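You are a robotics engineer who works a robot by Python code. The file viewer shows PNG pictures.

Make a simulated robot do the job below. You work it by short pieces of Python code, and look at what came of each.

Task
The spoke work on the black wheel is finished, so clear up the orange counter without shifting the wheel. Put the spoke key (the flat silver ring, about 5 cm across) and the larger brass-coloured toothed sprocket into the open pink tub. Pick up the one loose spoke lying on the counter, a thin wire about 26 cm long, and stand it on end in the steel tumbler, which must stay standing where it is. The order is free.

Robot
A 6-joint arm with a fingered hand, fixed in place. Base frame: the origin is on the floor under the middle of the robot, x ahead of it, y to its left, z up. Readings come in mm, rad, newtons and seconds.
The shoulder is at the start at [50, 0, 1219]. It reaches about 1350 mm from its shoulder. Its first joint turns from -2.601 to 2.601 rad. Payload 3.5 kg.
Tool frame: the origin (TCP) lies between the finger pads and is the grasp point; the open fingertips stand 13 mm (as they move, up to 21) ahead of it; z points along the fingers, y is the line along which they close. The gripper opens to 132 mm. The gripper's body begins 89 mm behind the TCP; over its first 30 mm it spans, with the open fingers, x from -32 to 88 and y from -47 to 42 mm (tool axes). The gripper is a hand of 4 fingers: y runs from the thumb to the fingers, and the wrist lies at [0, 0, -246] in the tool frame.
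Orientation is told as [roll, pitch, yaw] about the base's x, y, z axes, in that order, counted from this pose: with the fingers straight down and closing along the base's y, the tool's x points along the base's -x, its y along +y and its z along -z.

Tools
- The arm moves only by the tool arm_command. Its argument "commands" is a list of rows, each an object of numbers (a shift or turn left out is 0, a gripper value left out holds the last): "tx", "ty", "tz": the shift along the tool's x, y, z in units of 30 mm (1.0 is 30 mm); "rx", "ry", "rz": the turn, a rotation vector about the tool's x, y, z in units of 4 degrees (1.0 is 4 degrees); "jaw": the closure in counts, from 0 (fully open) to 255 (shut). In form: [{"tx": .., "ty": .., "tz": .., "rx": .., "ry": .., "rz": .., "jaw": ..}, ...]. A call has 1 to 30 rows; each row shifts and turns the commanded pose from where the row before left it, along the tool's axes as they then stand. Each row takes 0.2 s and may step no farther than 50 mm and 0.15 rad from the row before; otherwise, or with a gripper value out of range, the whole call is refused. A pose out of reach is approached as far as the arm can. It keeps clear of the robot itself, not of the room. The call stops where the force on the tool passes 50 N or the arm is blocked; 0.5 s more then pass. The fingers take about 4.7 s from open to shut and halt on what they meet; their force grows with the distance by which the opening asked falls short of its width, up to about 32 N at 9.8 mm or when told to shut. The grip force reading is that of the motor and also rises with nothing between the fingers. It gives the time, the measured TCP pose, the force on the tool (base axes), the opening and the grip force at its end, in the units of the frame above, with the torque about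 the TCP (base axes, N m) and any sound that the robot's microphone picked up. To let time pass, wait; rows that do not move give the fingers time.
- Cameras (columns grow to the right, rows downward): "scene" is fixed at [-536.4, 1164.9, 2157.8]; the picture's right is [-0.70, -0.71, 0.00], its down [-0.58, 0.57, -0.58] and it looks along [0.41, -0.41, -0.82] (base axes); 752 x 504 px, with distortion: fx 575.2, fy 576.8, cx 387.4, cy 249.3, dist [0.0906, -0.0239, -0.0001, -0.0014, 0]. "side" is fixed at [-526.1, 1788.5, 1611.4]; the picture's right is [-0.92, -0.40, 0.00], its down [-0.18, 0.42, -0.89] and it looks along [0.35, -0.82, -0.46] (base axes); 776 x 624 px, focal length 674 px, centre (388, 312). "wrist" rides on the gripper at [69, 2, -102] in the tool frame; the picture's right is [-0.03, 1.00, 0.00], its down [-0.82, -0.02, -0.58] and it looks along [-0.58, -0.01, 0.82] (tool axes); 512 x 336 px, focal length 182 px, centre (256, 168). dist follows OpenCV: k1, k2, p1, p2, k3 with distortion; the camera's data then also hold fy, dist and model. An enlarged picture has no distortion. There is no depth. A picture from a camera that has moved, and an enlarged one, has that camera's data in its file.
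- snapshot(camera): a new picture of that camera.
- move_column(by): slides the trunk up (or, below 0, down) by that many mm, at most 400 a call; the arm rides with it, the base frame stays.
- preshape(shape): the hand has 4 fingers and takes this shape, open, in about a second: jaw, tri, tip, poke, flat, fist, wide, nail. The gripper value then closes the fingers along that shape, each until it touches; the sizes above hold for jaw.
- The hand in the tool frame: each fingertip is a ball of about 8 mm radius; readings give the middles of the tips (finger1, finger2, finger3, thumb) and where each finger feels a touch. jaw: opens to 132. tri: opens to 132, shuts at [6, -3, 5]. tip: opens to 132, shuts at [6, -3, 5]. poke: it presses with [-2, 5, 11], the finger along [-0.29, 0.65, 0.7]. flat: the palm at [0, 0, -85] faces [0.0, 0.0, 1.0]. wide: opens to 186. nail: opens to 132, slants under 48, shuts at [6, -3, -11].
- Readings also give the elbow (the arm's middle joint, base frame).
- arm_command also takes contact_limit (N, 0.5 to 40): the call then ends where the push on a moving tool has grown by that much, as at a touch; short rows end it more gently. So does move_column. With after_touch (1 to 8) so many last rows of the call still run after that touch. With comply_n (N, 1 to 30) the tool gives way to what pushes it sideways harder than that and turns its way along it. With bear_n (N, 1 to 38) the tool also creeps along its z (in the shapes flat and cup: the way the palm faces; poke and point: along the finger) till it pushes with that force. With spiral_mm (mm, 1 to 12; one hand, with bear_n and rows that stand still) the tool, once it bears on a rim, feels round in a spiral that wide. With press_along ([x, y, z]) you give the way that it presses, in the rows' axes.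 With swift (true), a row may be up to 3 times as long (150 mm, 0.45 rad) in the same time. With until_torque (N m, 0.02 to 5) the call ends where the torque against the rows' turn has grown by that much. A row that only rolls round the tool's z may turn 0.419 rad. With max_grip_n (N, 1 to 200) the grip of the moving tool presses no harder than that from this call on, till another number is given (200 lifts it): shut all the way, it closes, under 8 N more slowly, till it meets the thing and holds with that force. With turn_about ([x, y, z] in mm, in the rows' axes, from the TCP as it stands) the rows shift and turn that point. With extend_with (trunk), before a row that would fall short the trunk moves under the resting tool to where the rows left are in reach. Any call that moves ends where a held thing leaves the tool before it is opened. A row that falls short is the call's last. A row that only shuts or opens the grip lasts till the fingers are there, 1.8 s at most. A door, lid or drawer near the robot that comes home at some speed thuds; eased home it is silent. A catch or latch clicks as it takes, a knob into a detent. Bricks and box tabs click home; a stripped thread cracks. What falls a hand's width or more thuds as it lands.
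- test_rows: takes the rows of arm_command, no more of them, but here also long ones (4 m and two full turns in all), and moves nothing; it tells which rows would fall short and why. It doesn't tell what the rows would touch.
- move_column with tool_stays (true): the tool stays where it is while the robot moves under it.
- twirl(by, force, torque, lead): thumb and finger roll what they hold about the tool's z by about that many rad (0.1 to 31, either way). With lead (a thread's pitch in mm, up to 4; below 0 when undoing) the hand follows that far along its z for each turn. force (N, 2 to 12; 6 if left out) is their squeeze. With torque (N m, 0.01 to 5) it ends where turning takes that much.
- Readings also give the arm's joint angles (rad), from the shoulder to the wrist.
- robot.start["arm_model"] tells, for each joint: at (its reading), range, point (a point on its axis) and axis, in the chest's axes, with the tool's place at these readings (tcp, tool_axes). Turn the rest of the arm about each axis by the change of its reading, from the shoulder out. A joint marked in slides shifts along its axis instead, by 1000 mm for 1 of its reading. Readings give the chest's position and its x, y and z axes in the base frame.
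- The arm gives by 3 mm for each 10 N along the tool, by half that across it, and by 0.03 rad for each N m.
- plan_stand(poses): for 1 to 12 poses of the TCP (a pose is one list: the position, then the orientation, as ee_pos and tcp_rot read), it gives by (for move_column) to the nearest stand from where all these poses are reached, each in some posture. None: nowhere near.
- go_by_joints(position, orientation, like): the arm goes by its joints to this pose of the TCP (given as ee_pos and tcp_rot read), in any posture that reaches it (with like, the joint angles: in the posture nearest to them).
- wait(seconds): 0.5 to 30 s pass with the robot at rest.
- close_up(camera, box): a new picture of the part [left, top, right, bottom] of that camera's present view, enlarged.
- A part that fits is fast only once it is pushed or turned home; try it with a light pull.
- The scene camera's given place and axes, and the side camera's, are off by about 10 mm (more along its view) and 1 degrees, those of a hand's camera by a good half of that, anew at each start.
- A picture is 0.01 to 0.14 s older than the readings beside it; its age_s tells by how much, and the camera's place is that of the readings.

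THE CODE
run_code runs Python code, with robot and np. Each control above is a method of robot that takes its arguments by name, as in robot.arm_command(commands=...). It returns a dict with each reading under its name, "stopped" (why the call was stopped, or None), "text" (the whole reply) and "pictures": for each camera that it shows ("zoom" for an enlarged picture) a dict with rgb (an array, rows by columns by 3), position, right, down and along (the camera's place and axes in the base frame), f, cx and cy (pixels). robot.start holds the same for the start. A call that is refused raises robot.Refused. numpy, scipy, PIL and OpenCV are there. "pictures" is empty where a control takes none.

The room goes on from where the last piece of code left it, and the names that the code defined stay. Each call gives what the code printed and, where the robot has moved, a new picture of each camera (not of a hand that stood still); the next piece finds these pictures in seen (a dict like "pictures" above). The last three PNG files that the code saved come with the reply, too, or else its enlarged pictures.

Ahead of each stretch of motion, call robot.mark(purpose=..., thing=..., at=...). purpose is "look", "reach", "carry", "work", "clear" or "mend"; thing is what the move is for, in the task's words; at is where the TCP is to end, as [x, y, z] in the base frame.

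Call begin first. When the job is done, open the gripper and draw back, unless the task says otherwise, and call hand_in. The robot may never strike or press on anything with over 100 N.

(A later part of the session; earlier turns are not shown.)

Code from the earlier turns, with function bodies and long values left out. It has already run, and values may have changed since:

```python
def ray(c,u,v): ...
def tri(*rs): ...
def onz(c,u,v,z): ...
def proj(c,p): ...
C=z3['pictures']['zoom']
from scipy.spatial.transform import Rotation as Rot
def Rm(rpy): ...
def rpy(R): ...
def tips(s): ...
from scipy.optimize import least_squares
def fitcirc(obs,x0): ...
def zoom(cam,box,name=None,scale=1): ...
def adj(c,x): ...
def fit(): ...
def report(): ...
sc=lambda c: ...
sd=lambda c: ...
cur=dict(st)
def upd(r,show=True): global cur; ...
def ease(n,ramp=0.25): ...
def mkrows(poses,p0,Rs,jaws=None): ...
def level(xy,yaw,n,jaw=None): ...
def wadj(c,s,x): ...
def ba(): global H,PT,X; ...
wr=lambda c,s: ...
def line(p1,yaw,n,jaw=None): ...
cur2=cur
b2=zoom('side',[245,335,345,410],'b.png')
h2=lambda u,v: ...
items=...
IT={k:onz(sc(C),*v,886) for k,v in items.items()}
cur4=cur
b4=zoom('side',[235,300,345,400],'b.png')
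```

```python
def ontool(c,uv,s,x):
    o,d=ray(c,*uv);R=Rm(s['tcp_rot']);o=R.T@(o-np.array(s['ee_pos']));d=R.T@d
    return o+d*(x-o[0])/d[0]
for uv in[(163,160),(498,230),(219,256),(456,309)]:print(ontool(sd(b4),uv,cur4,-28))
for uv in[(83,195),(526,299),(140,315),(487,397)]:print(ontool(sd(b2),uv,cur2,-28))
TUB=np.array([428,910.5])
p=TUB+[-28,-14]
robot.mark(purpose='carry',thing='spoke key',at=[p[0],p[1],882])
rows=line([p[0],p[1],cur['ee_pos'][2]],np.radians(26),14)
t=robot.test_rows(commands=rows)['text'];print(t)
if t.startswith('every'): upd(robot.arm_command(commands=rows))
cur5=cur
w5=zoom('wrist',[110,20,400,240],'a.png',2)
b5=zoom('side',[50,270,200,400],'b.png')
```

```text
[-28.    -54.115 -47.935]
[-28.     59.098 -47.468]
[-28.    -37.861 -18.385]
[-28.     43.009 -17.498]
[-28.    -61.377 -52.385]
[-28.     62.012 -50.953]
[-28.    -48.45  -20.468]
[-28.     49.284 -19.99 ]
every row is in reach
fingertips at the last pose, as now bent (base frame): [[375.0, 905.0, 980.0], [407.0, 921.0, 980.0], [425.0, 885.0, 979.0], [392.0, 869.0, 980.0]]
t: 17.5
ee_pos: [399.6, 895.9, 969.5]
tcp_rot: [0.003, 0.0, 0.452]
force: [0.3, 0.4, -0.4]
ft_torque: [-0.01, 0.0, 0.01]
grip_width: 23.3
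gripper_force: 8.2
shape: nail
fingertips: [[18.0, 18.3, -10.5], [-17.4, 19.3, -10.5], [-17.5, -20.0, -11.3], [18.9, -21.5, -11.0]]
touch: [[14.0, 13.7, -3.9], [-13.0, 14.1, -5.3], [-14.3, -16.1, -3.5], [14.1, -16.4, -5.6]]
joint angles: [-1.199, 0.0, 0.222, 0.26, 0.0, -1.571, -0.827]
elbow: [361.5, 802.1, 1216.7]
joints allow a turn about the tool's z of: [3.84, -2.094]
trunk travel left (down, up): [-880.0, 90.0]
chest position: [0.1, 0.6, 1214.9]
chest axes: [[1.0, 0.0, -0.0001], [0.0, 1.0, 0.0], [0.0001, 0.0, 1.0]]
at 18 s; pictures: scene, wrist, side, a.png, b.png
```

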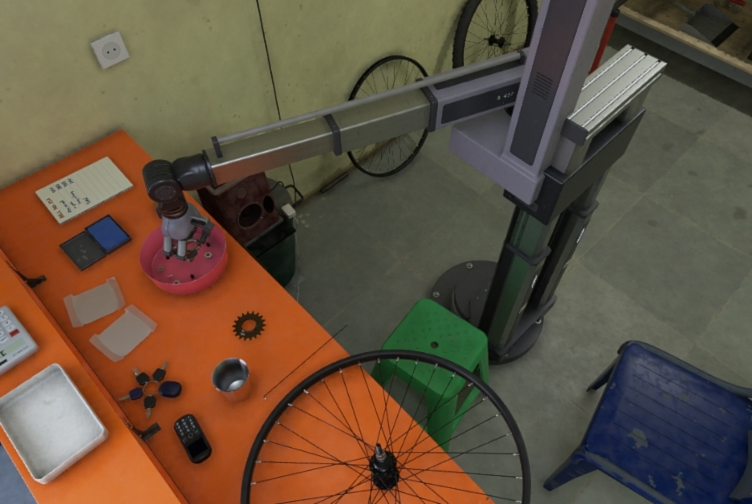

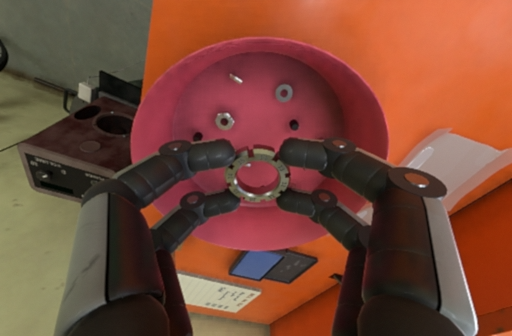

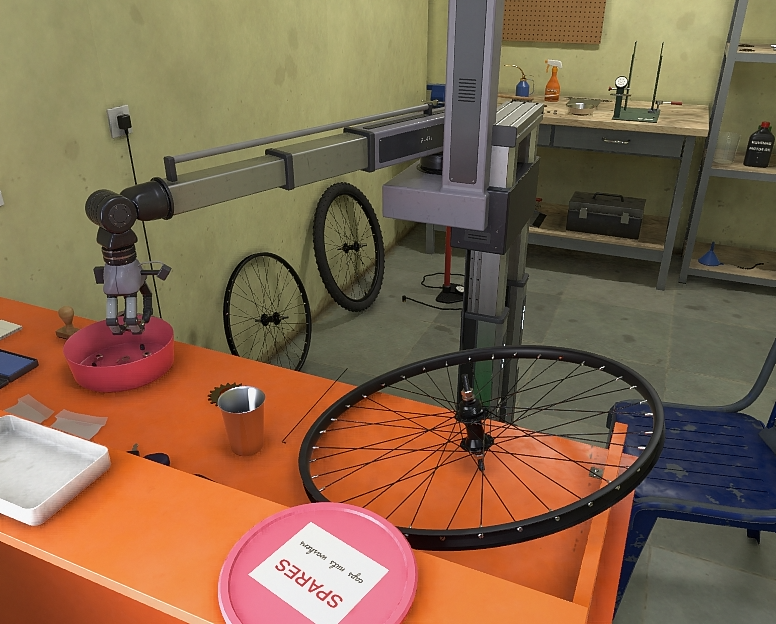

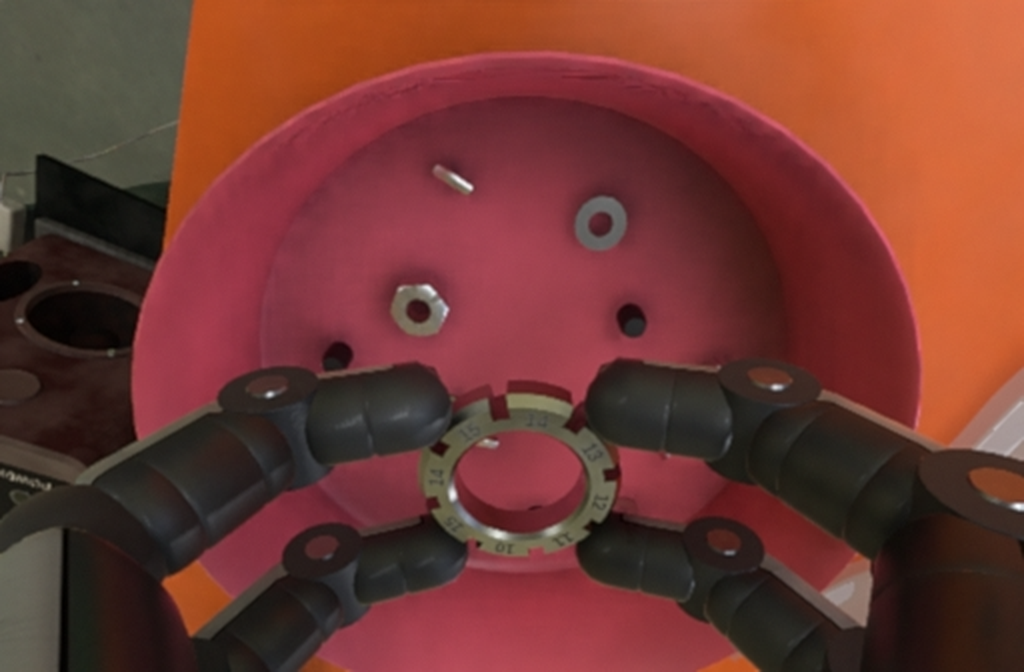

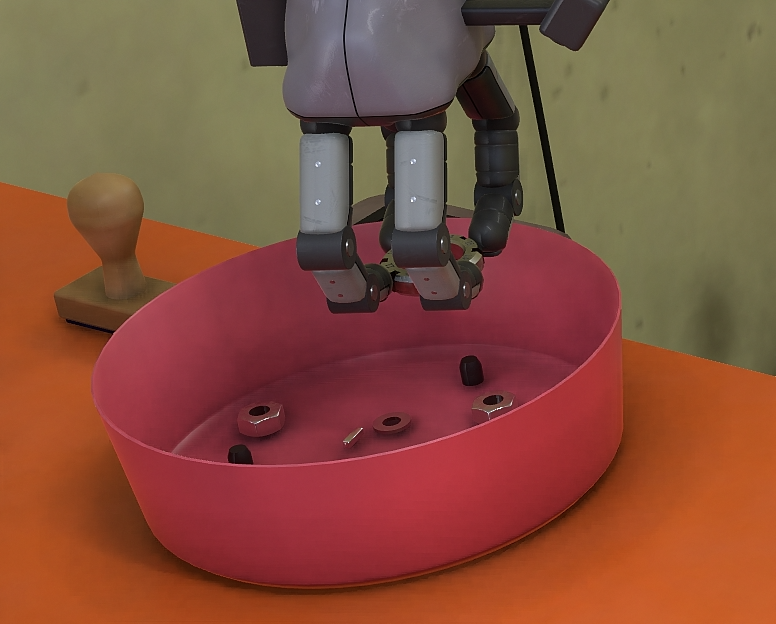

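```python
for k,uv in dict(nut2=(420,309),cap2=(631,318),washer3=(601,222),nip3=(453,180)).items():
    q=onz(wr(w5,cur5),uv[0]/2,uv[1]/2,886);print(k,q,Rm(cur['tcp_rot']).T@(q-cur['ee_pos']))
upd(robot.move_column(by=891-cur['ee_pos'][2]),False);print(cur['ee_pos'],cur['force'],cur['stopped'])
if not cur['stopped']: upd(robot.move_column(by=-13,contact_limit=2))
w6=zoom('wrist',[110,60,400,280],'a.png',2)
```

```text
nut2 [412.162 865.645 886.   ] [  1.914 -32.953  83.402]
cap2 [385.143 932.696 886.   ] [-3.066 39.165 83.618]
washer3 [362.137 907.875 886.   ] [28.47  26.884 83.581]
nip3 [370.103 861.642 886.   ] [ 41.497 -18.185  83.446]
[398.8, 896.4, 891.7] [-0.5, 0.4, -0.2] None
t: 20.4
ee_pos: [399.0, 896.4, 880.8]
tcp_rot: [0.0, 0.0, 0.456]
force: [-0.2, 0.4, 0.5]
ft_torque: [-0.01, 0.05, -0.01]
grip_width: 23.8
gripper_force: 7.4
shape: nail
fingertips: [[18.0, 18.3, -10.5], [-17.4, 19.3, -10.5], [-17.7, -20.9, -10.5], [18.9, -21.5, -11.0]]
touch: [[14.8, 14.0, -5.3], [-13.6, 13.6, -4.8], [-14.1, -16.4, -4.8], [14.5, -15.6, -5.1]]
joint angles: [-1.199, 0.0, 0.222, 0.26, 0.002, -1.569, -0.829]
elbow: [362.5, 802.7, 1128.6]
trunk travel left (down, up): [-792.0, 178.0]
chest position: [-0.2, -0.8, 1126.5]
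chest axes: [[1.0, 0.0, 0.0001], [0.0, 1.0, 0.0002], [-0.0001, -0.0002, 1.0]]
stopped: the force on the tool changed by as much as was asked; the commanded pose is now the measured one
at 21 s; pictures: scene, wrist, side, a.png
```

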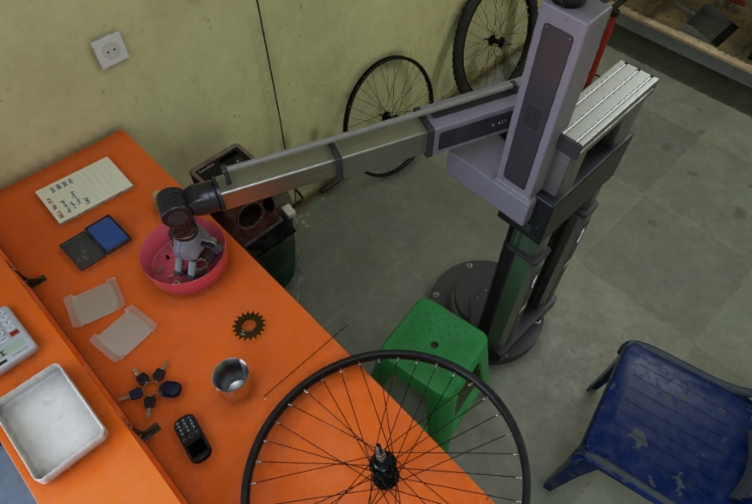

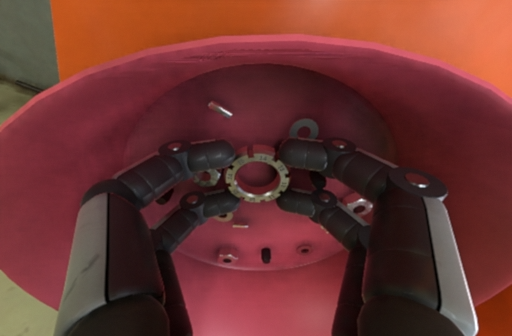

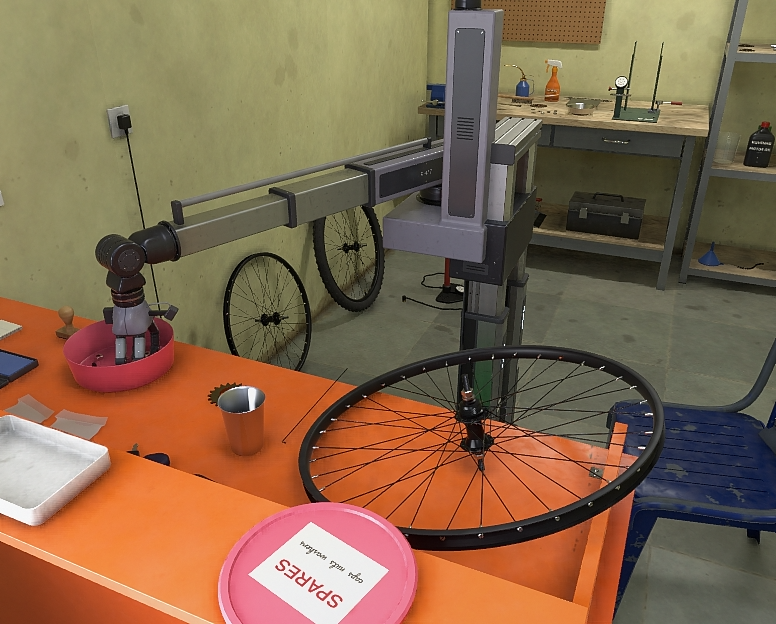

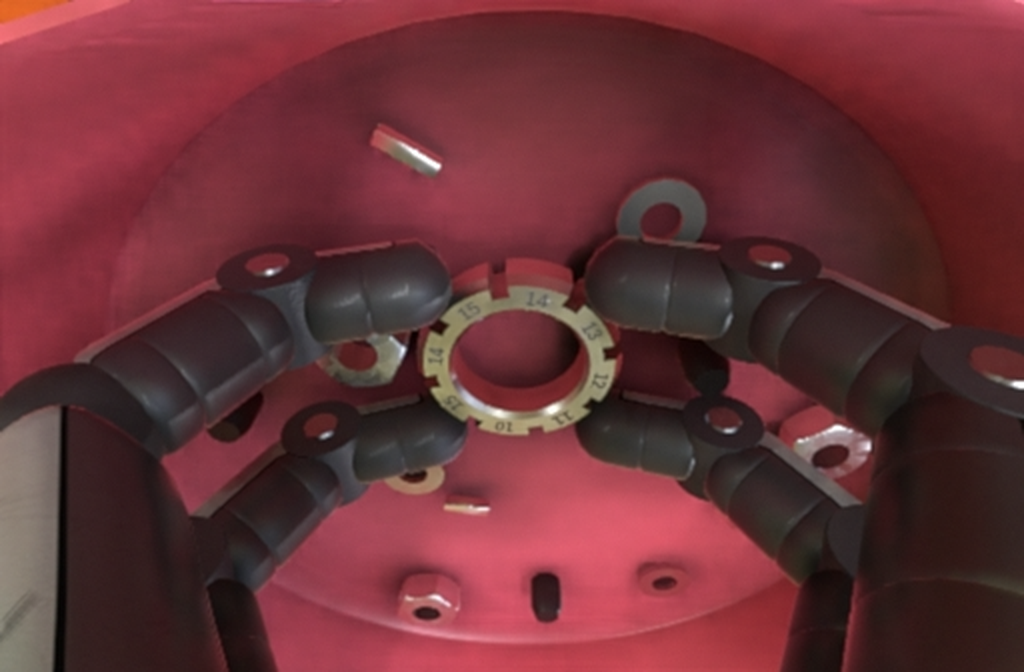

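```python
def brief(r):
    upd(r,False);print(r['t'],r['ee_pos'],r['tcp_rot'],'F',r['force'],'w',r['grip_width'],r['gripper_force'],r.get('touch'),r['stopped']);return r
robot.mark(purpose='clear',thing='spoke key',at=[399,896,965])
brief(robot.arm_command(commands=[{'jaw':176}]))
brief(robot.move_column(by=965-cur['ee_pos'][2]))
assert not cur['stopped'] and cur['ee_pos'][2]>960 and cur['grip_width']>33
SP=np.array([171.2,914.0])
robot.mark(purpose='reach',thing='sprocket',at=[171.2,914,881])
brief(robot.arm_command(commands=line([SP[0],SP[1],cur['ee_pos'][2]],np.radians(65),10)))
cur7=cur
w7=zoom('wrist',[196,70,316,160],'a.png',2)
a7=zoom('scene',[130,205,240,305],'b.png')
```

```text
22.1 [398.9, 896.7, 880.8] [0.0, 0.0, 0.456] F [0.9, -0.6, 1.5] w 41.4 0.0 [[22.5, 30.1, -4.2], None, None, None] None
23.7 [399.3, 896.2, 963.7] [-0.002, -0.002, 0.456] F [-0.2, -0.4, 0.4] w 40.9 0.1 None None
26.1 [170.1, 913.2, 964.6] [-0.002, -0.006, 1.131] F [-0.5, 0.3, 0.3] w 40.9 0.1 None None
at 26 s; pictures: scene, wrist, side, a.png, b.png
```

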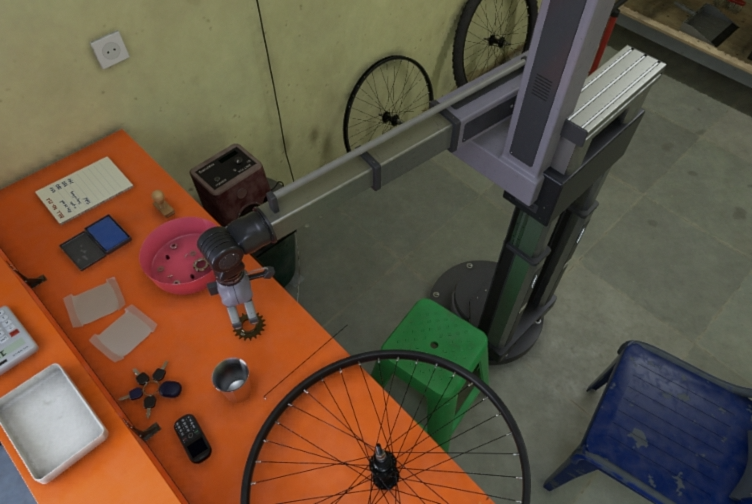

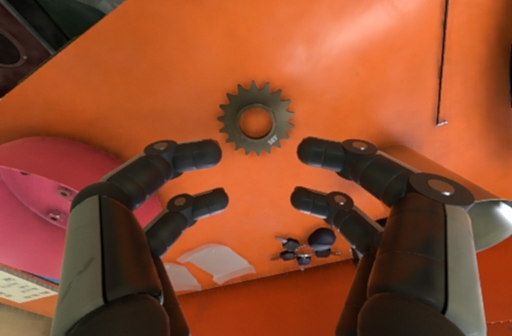

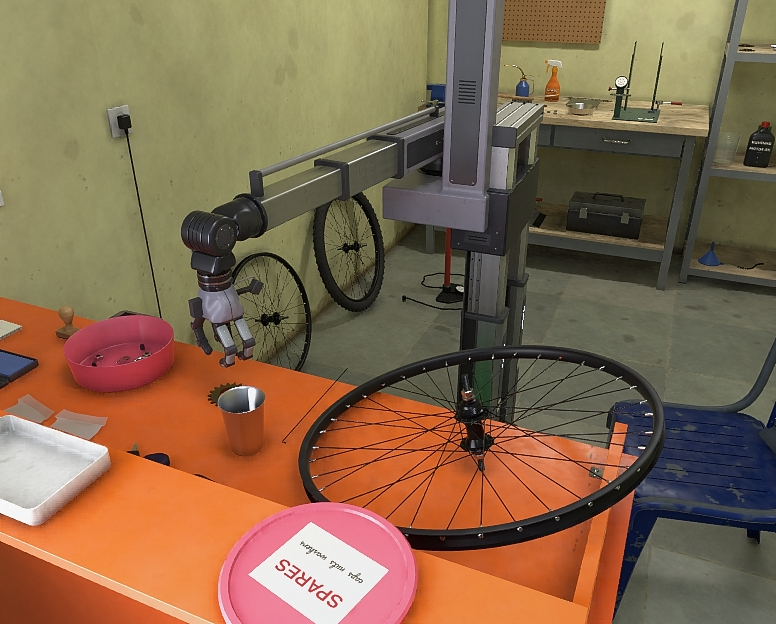

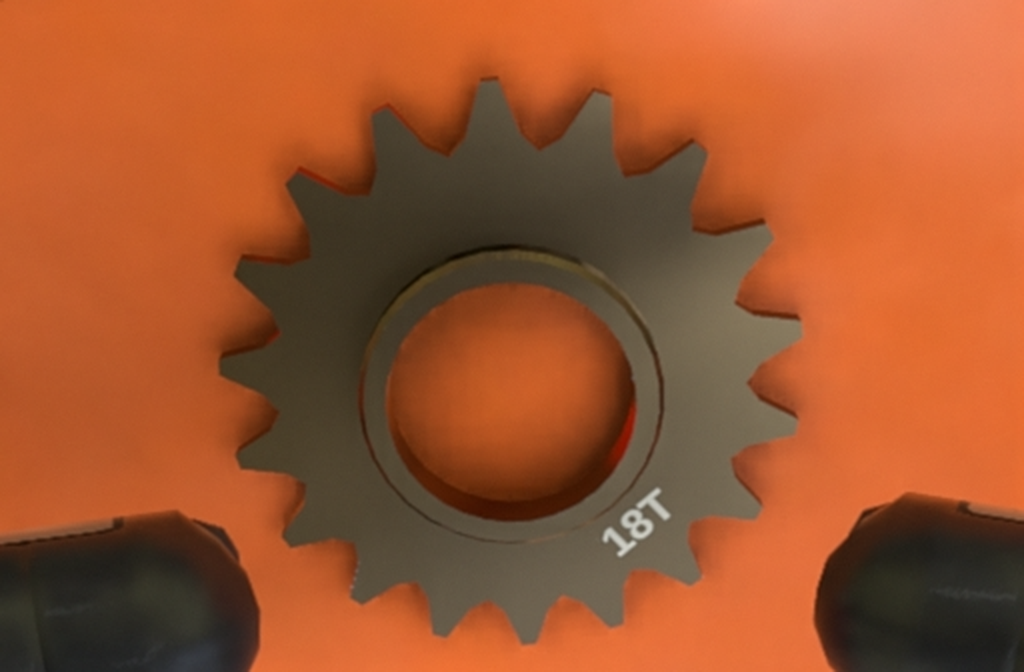

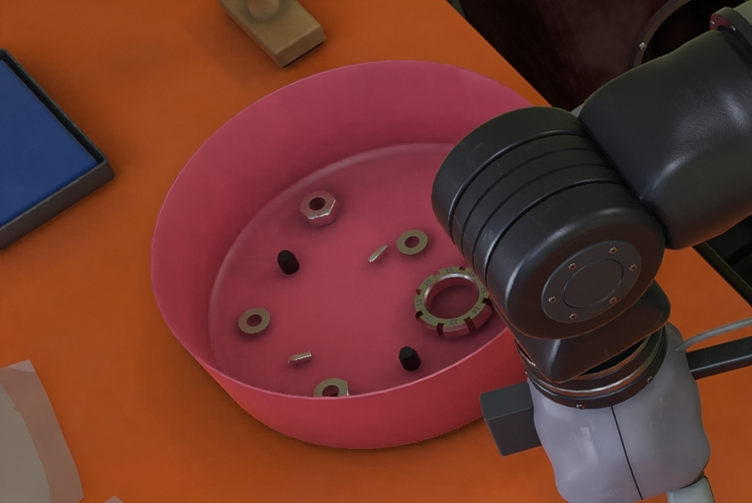

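```python
c=wr(w7,cur7)
P=np.array([onz(c,u/2,v/2,887) for u,v in[(511,283),(516,521),(388,402),(636,402)]])
print(P,P.mean(0),onz(c,489/2,80/2,883)/2+onz(c,528/2,644/2,883)/2)
q=P.mean(0)
if np.linalg.norm(q[:2]-cur['ee_pos'][:2])<3.5:
    brief(robot.move_column(by=893-cur['ee_pos'][2]))
    brief(robot.move_column(by=-16,contact_limit=2.5))
w8=zoom('wrist',[176,115,336,235],'a.png',2)
b8=zoom('side',[185,340,285,415],'b.png')
```

```text
[[164.425 898.984 887.   ]
 [178.983 929.431 887.   ]
 [186.529 905.777 887.   ]
 [156.493 920.861 887.   ]] [171.607 913.763 887.   ] [171.988 913.901 883.   ]
27.5 [171.1, 913.7, 892.5] [0.0, -0.004, 1.13] F [-0.5, 0.4, 0.2] w 40.9 0.1 None None
29.2 [171.6, 913.1, 879.6] [0.0, -0.004, 1.13] F [0.2, 0.8, 1.1] w 41.4 0.1 [[18.4, 25.1, -2.0], None, None, None] the force on the tool changed by as much as was asked; the commanded pose is now the measured one
at 29 s; pictures: scene, wrist, side, a.png, b.png
```

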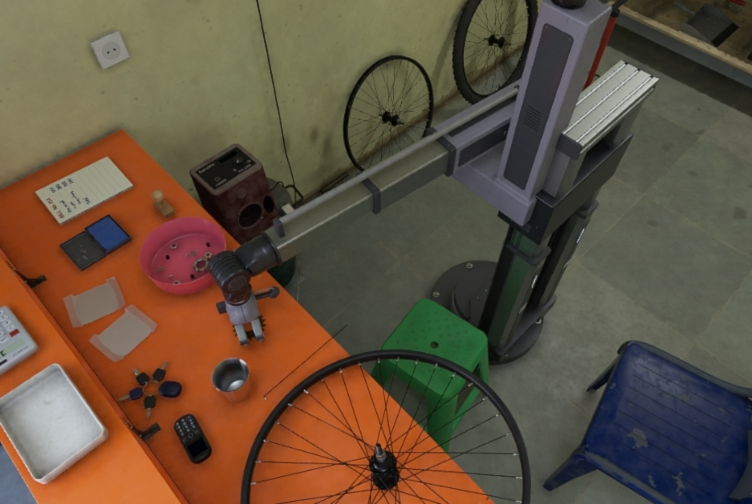

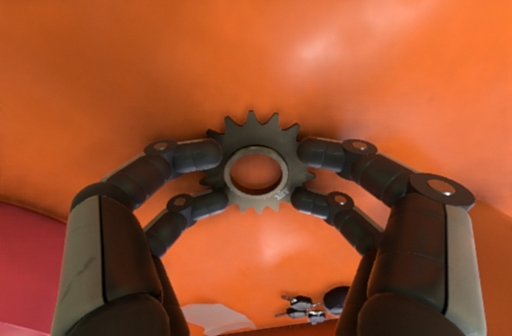

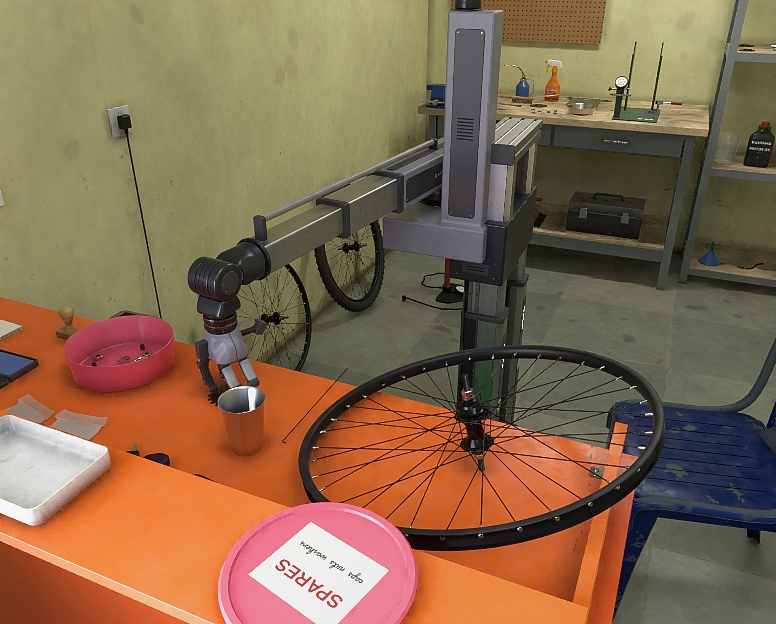

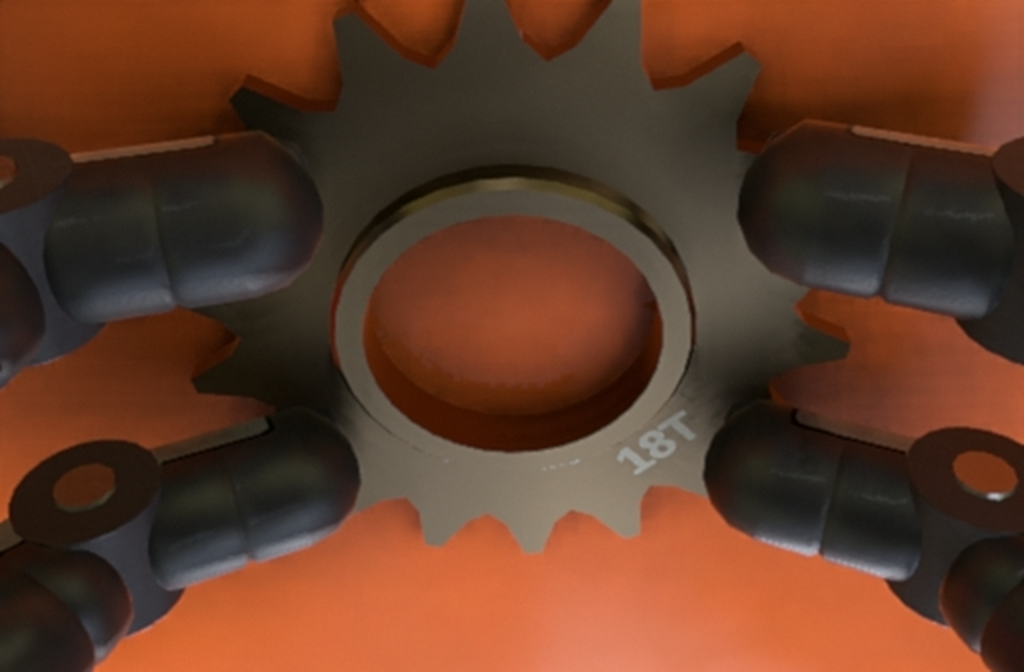

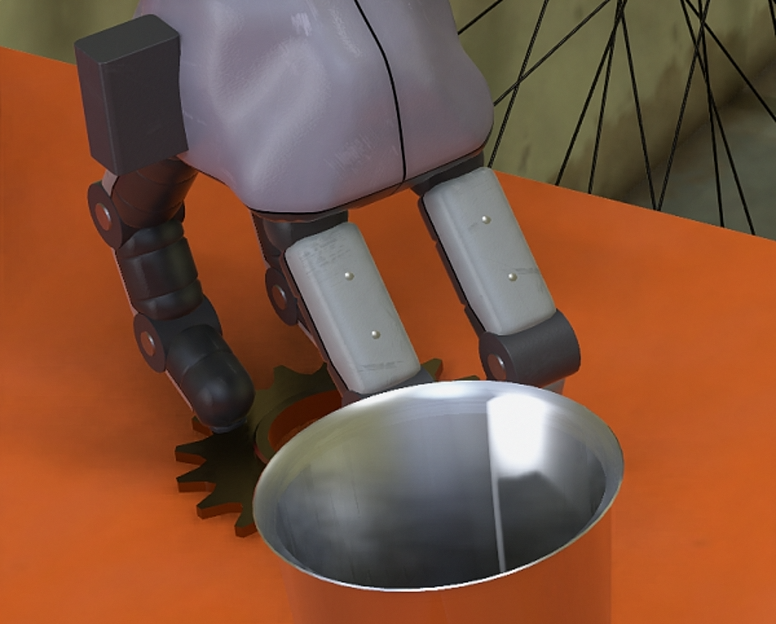

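```python
upd(robot.arm_command(commands=[{'jaw':255}],max_grip_n=12))
w8=zoom('wrist',[176,115,336,235],'a.png',2)
b8=zoom('side',[185,340,285,415],'b.png')
```

```text
t: 30.9
ee_pos: [171.7, 913.2, 879.4]
tcp_rot: [-0.002, -0.006, 1.13]
force: [-0.7, -0.4, 0.1]
mean force: [-0.16, 0.24, 0.7]
ft_torque: [0.06, -0.02, 0.0]
grip_width: 22.1
gripper_force: 8.3
shape: nail
fingertips: [[17.9, 14.4, -12.0], [-17.5, 19.3, -11.3], [-17.7, -22.9, -11.0], [19.1, -18.5, -11.9]]
touch: [[13.8, 9.3, -4.0], [-13.8, 13.5, -3.7], [-14.6, -17.3, -3.8], [14.1, -12.6, -5.8]]
joint angles: [-1.438, 0.0, 0.202, 0.237, -0.002, -1.569, -1.262]
elbow: [161.0, 815.1, 1127.1]
joints allow a turn about the tool's z of: [4.189, -1.745]
trunk travel left (down, up): [-791.0, 179.0]
chest position: [0.1, 0.5, 1125.3]
chest axes: [[1.0, 0.0, 0.0], [0.0, 1.0, 0.0], [0.0, 0.0, 1.0]]
at 31 s; pictures: scene, wrist, side, a.png, b.png
```

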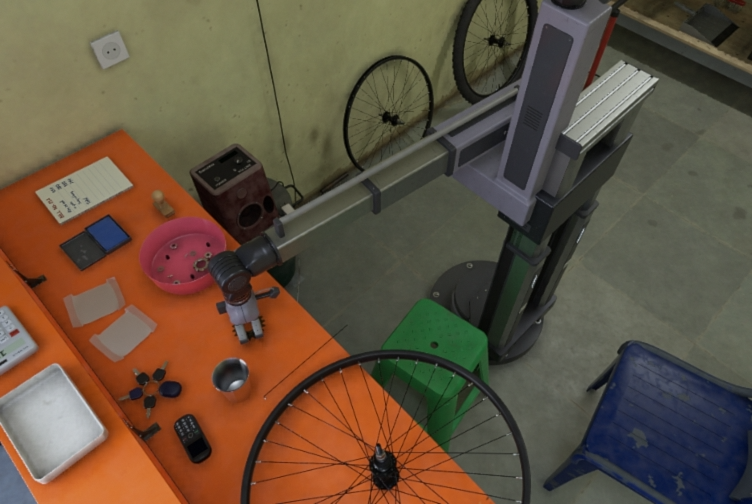

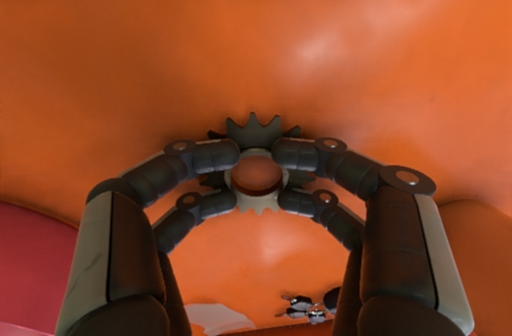

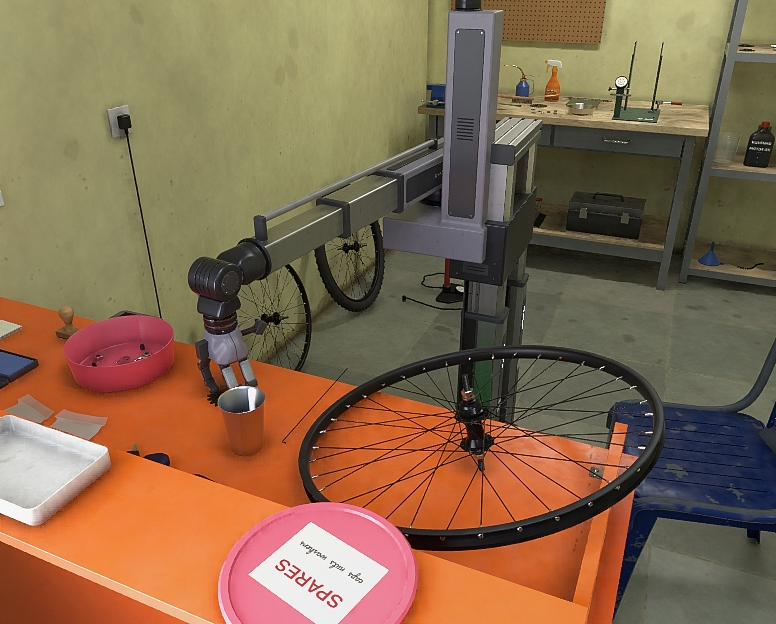

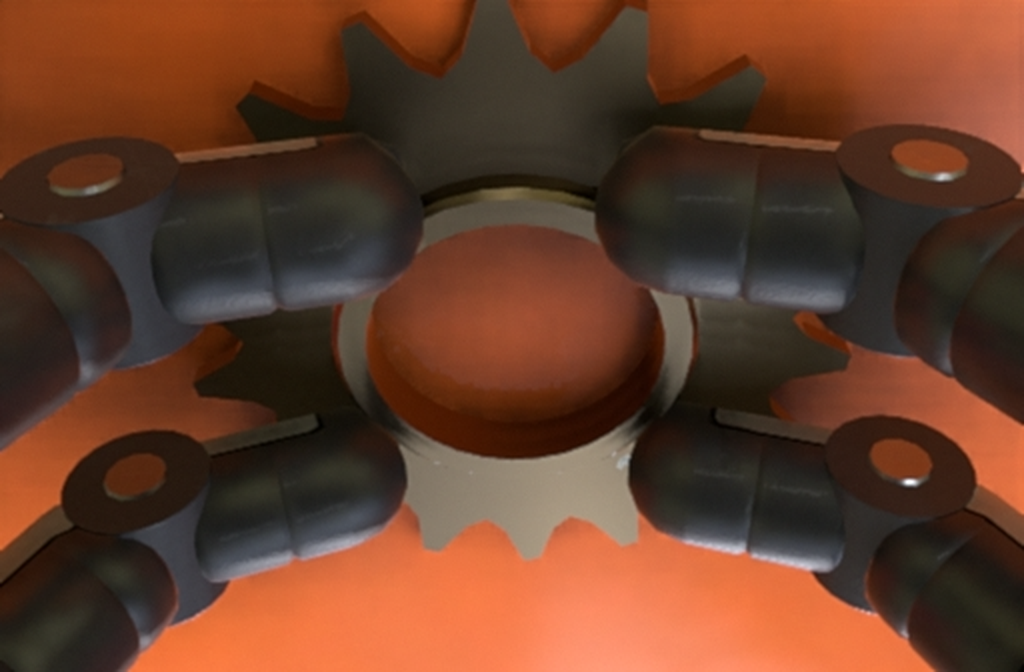

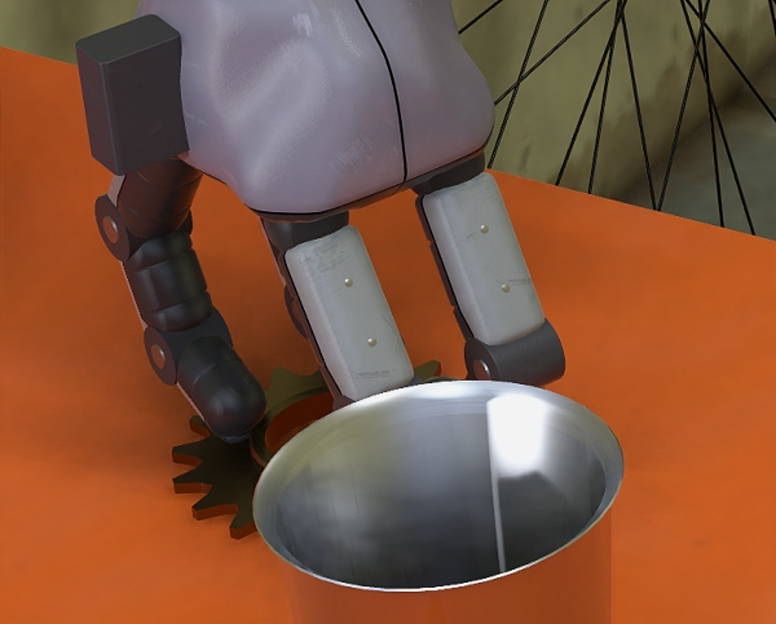

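```python
DEST=TUB+[6,32]
robot.mark(purpose='carry',thing='sprocket',at=[DEST[0],DEST[1],886])
brief(robot.move_column(by=12))
ok=lambda: (not cur['stopped']) and cur.get('touch') and sum(t is not None for t in cur['touch'])>=3 and cur['grip_width']>17
if ok(): brief(robot.move_column(by=970-cur['ee_pos'][2]))
w8=zoom('wrist',[176,115,336,235],'a.png',2)
b8=zoom('side',[175,320,285,415],'b.png')
```

```text
31.6 [171.4, 913.5, 892.9] [0.0, -0.004, 1.13] F [0.6, -1.0, -0.8] w 20.2 8.2 [[14.7, 6.8, -5.1], [-13.6, 14.5, -3.0], [-13.4, -19.9, -1.9], [13.4, -11.9, -3.8]] None
33.1 [171.3, 913.8, 968.8] [0.0, -0.004, 1.13] F [0.7, -0.2, -0.3] w 19.5 12.0 [[13.7, 4.9, -6.3], [-13.9, 12.5, -2.7], [-14.3, -20.8, -2.2], [15.0, -10.1, -6.0]] None
at 33 s; pictures: scene, wrist, side, a.png, b.png
```

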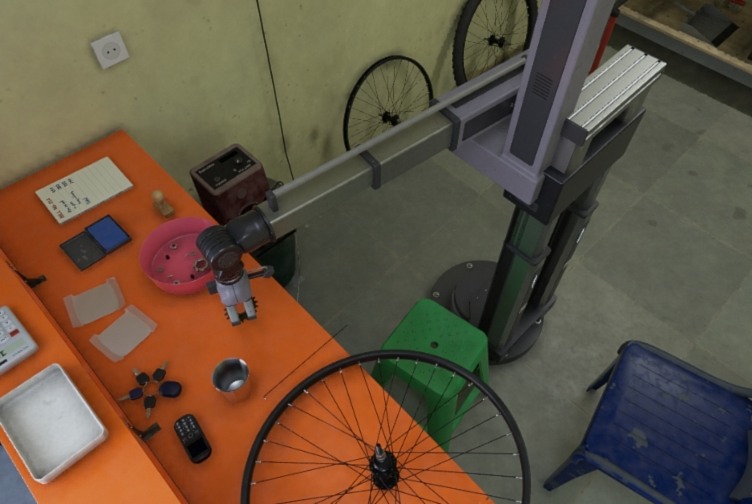

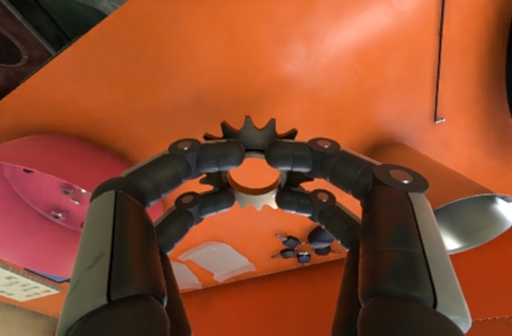

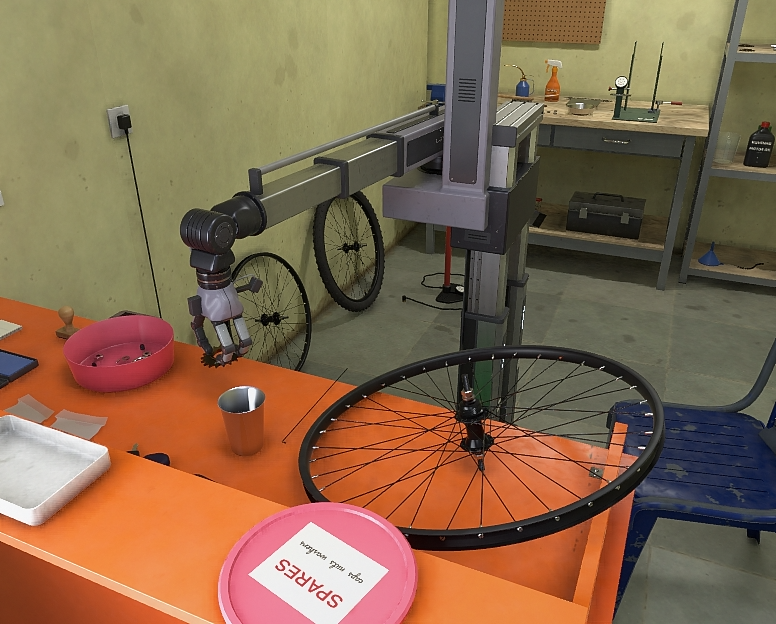

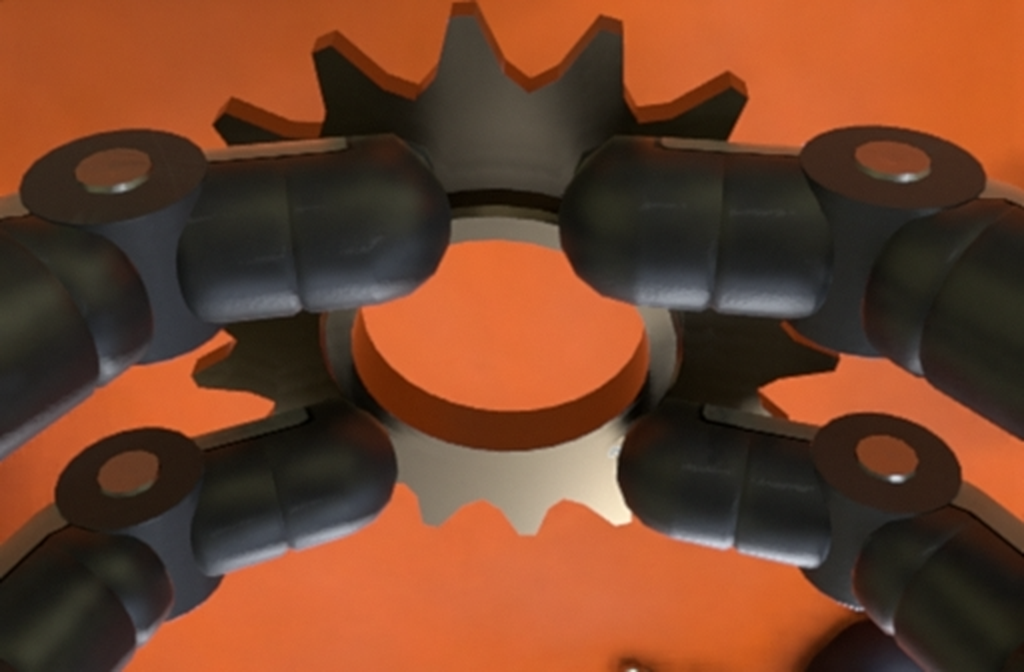

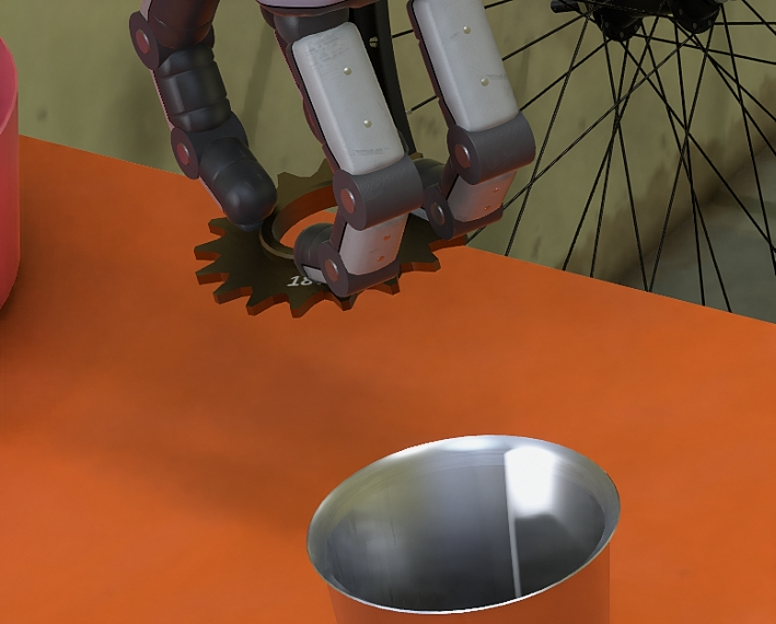

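```python
print(cur['text'])
cur8=cur
c=wr(w8,cur);R=Rm(cur['tcp_rot']);p0=np.array(cur['ee_pos'])
teeth={0:(463,15),1:(610,30),2:(737,91),-1:(322,50),-2:(221,118),4:(837,364),-4:(195,381),8:(621,523),9:(527,534),-8:(432,525)}
def sp_pt(x,r,a,z): return x[:3]+Rot.from_rotvec(x[3:6]).apply([r*np.cos(a),r*np.sin(a),z])
def res(x): return np.concatenate([proj(c,p0+R@sp_pt(x,40,np.radians(20*k),0))*2-uv for k,uv in teeth.items()])
s=least_squares(res,[0,0,-2,0,0,0]);print(s.x,np.degrees(s.x[3:]),np.round(s.fun))
Q=Rot.from_rotvec(s.x[3:6])
for t,f in zip(cur['touch'],cur['fingertips']):
    a=Q.inv().apply(np.array(t)-s.x[:3]);b=Q.inv().apply(np.array(f)-s.x[:3]);print(a,np.hypot(*a[:2]),b,np.hypot(*b[:2]))
w9=zoom('wrist',[176,115,336,235],'a.png',2)
print(np.abs(w9['rgb'].astype(float)-w8['rgb']).mean())
```

```text
t: 33.1
ee_pos: [171.3, 913.8, 968.8]
tcp_rot: [0.0, -0.004, 1.13]
force: [0.7, -0.2, -0.3]
ft_torque: [0.0, 0.04, 0.02]
grip_width: 19.5
gripper_force: 12.0
shape: nail
fingertips: [[17.7, 10.2, -13.0], [-17.3, 18.3, -10.4], [-18.1, -23.8, -8.9], [18.2, -14.6, -13.3]]
touch: [[13.7, 4.9, -6.3], [-13.9, 12.5, -2.7], [-14.3, -20.8, -2.2], [15.0, -10.1, -6.0]]
joint angles: [-1.438, 0.0, 0.202, 0.239, -0.002, -1.569, -1.262]
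elbow: [155.2, 817.7, 1215.4]
trunk travel left (down, up): [-880.0, 90.0]
chest position: [-0.4, 1.7, 1215.8]
chest axes: [[1.0, 0.0, 0.0], [0.0, 1.0, -0.0002], [0.0, 0.0002, 1.0]]
[-5.35  -2.648 -4.41  -0.084  0.099 -0.061] [-4.802  5.655 -3.521] [ -2.  19.  -1.  21.   0.  20.   2.  14.   2.  13.  17. -68. -27. -73.
   5.  18.   3.  16.   2.  14.]
[18.609  8.759  0.656] 20.567695146315998 [22.878 14.839 -5.158] 27.268728072641615
[-9.646 14.43   2.052] 17.357538866335002 [-12.665  20.671  -5.46 ] 24.24258043715288
[ -7.915 -18.756  -0.173] 20.357673053475583 [-10.851 -21.377  -7.442] 23.973437829316072
[20.852 -6.112 -0.123] 21.72951102175757 [25.024 -9.773 -7.401] 26.864787683754862
2.5249585348462302
at 33 s; pictures: a.png
```

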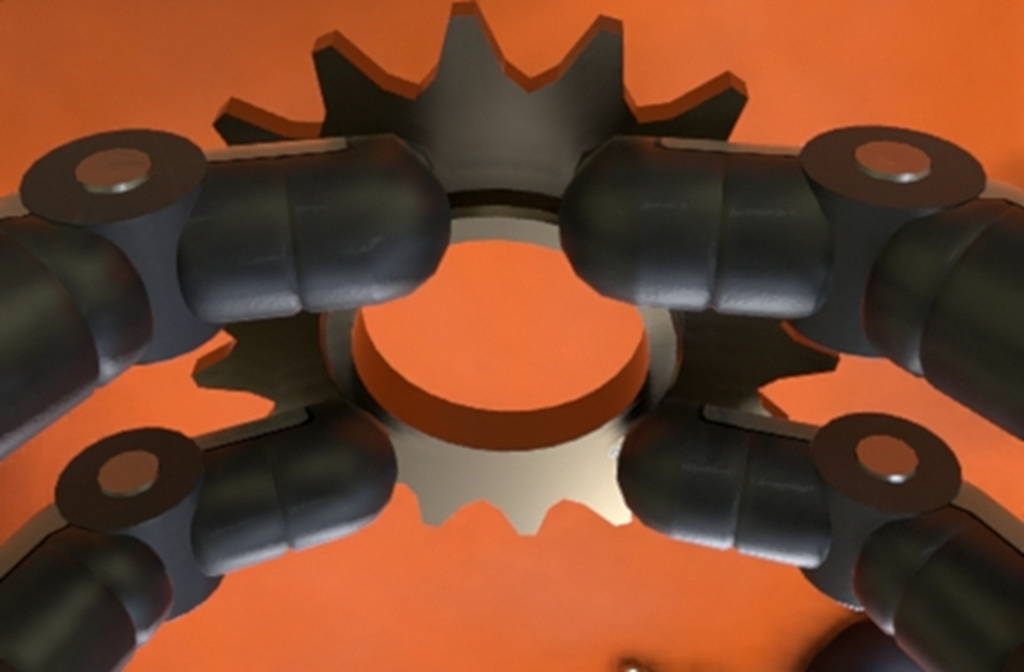

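```python
brief(robot.arm_command(commands=line([431.5,940,cur['ee_pos'][2]],np.radians(80),12)))
if ok(): brief(robot.move_column(by=901-cur['ee_pos'][2]))
if ok(): brief(robot.move_column(by=-20,contact_limit=2))
w9=zoom('wrist',[130,70,380,260],'a.png',2)
a9=zoom('scene',[130,205,240,305],'b.png')
```

```text
35.8 [432.1, 940.6, 969.3] [0.001, -0.004, 1.392] F [-0.1, 0.0, -1.0] w 19.5 12.0 [[14.6, 5.8, -5.5], [-14.6, 13.1, -2.9], [-14.4, -20.3, -1.9], [14.6, -10.2, -5.0]] None
37.0 [432.1, 940.3, 899.1] [-0.001, -0.004, 1.392] F [0.2, 0.0, -1.5] w 19.5 11.7 [[13.9, 5.1, -6.4], [-14.5, 13.1, -3.5], [-13.6, -20.0, -2.3], [15.8, -10.3, -6.1]] None
38.5 [432.2, 940.1, 889.4] [-0.001, -0.005, 1.392] F [-0.1, 0.5, -1.1] w 19.5 12.2 [[14.1, 5.0, -5.9], [-13.6, 13.0, -2.9], [-14.0, -20.1, -2.1], [14.8, -9.7, -5.7]] the force on the tool changed by as much as was asked; the commanded pose is now the measured one
at 39 s; pictures: scene, wrist, side, a.png, b.png
```

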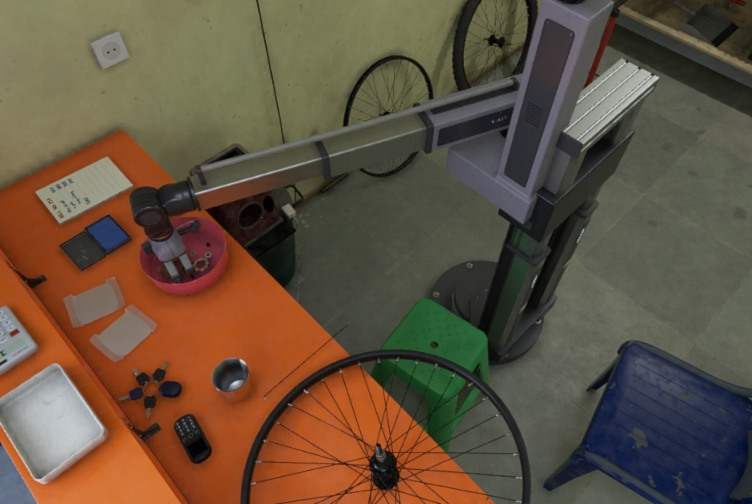

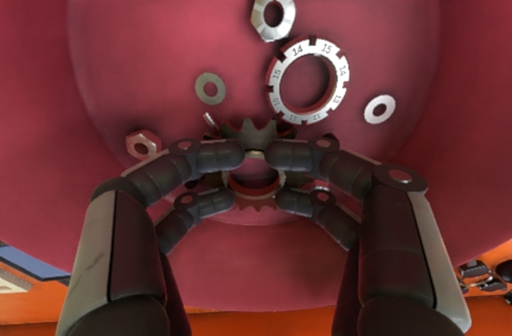

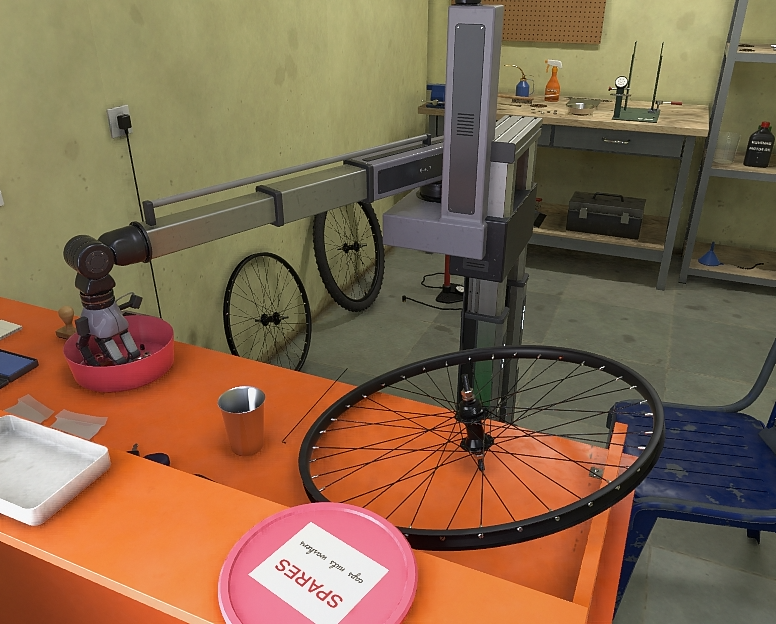

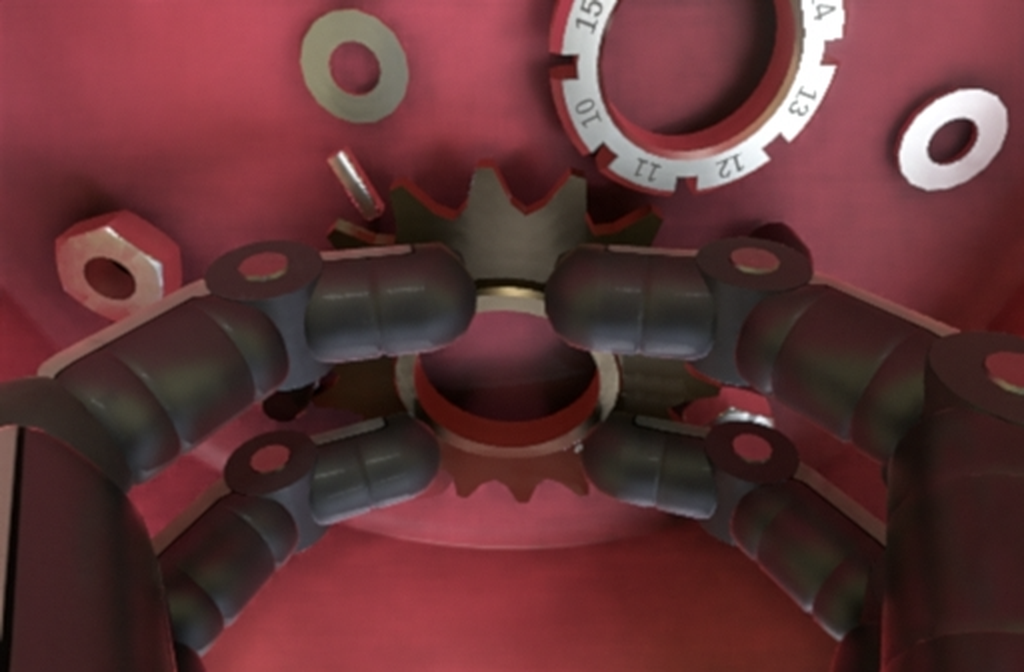

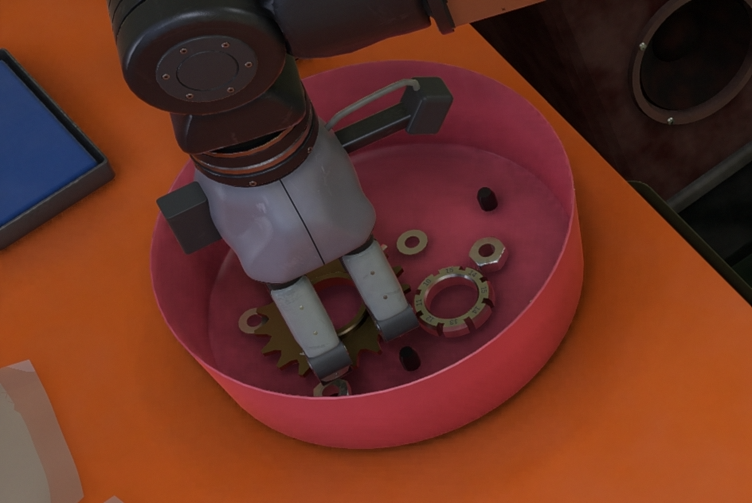

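```python
robot.mark(purpose='clear',thing='sprocket',at=[432,940,975])
brief(robot.arm_command(commands=[{'jaw':180}]))
assert cur['grip_width']>32
brief(robot.move_column(by=975-cur['ee_pos'][2]))
cur10=cur
w10=zoom('wrist',[150,30,370,190],'a.png',2)
a10=zoom('scene',[300,310,370,360],'b.png')
b10=zoom('side',[200,375,310,465],'c.png')
```

```text
39.7 [432.2, 940.2, 889.3] [-0.001, -0.005, 1.392] F [0.0, -0.7, -0.2] w 37.1 0.0 None None
41.3 [433.0, 941.2, 973.4] [-0.001, -0.004, 1.392] F [0.0, 0.1, -0.1] w 37.1 0.0 None None
at 41 s; pictures: scene, wrist, side, a.png, b.png, c.png
```

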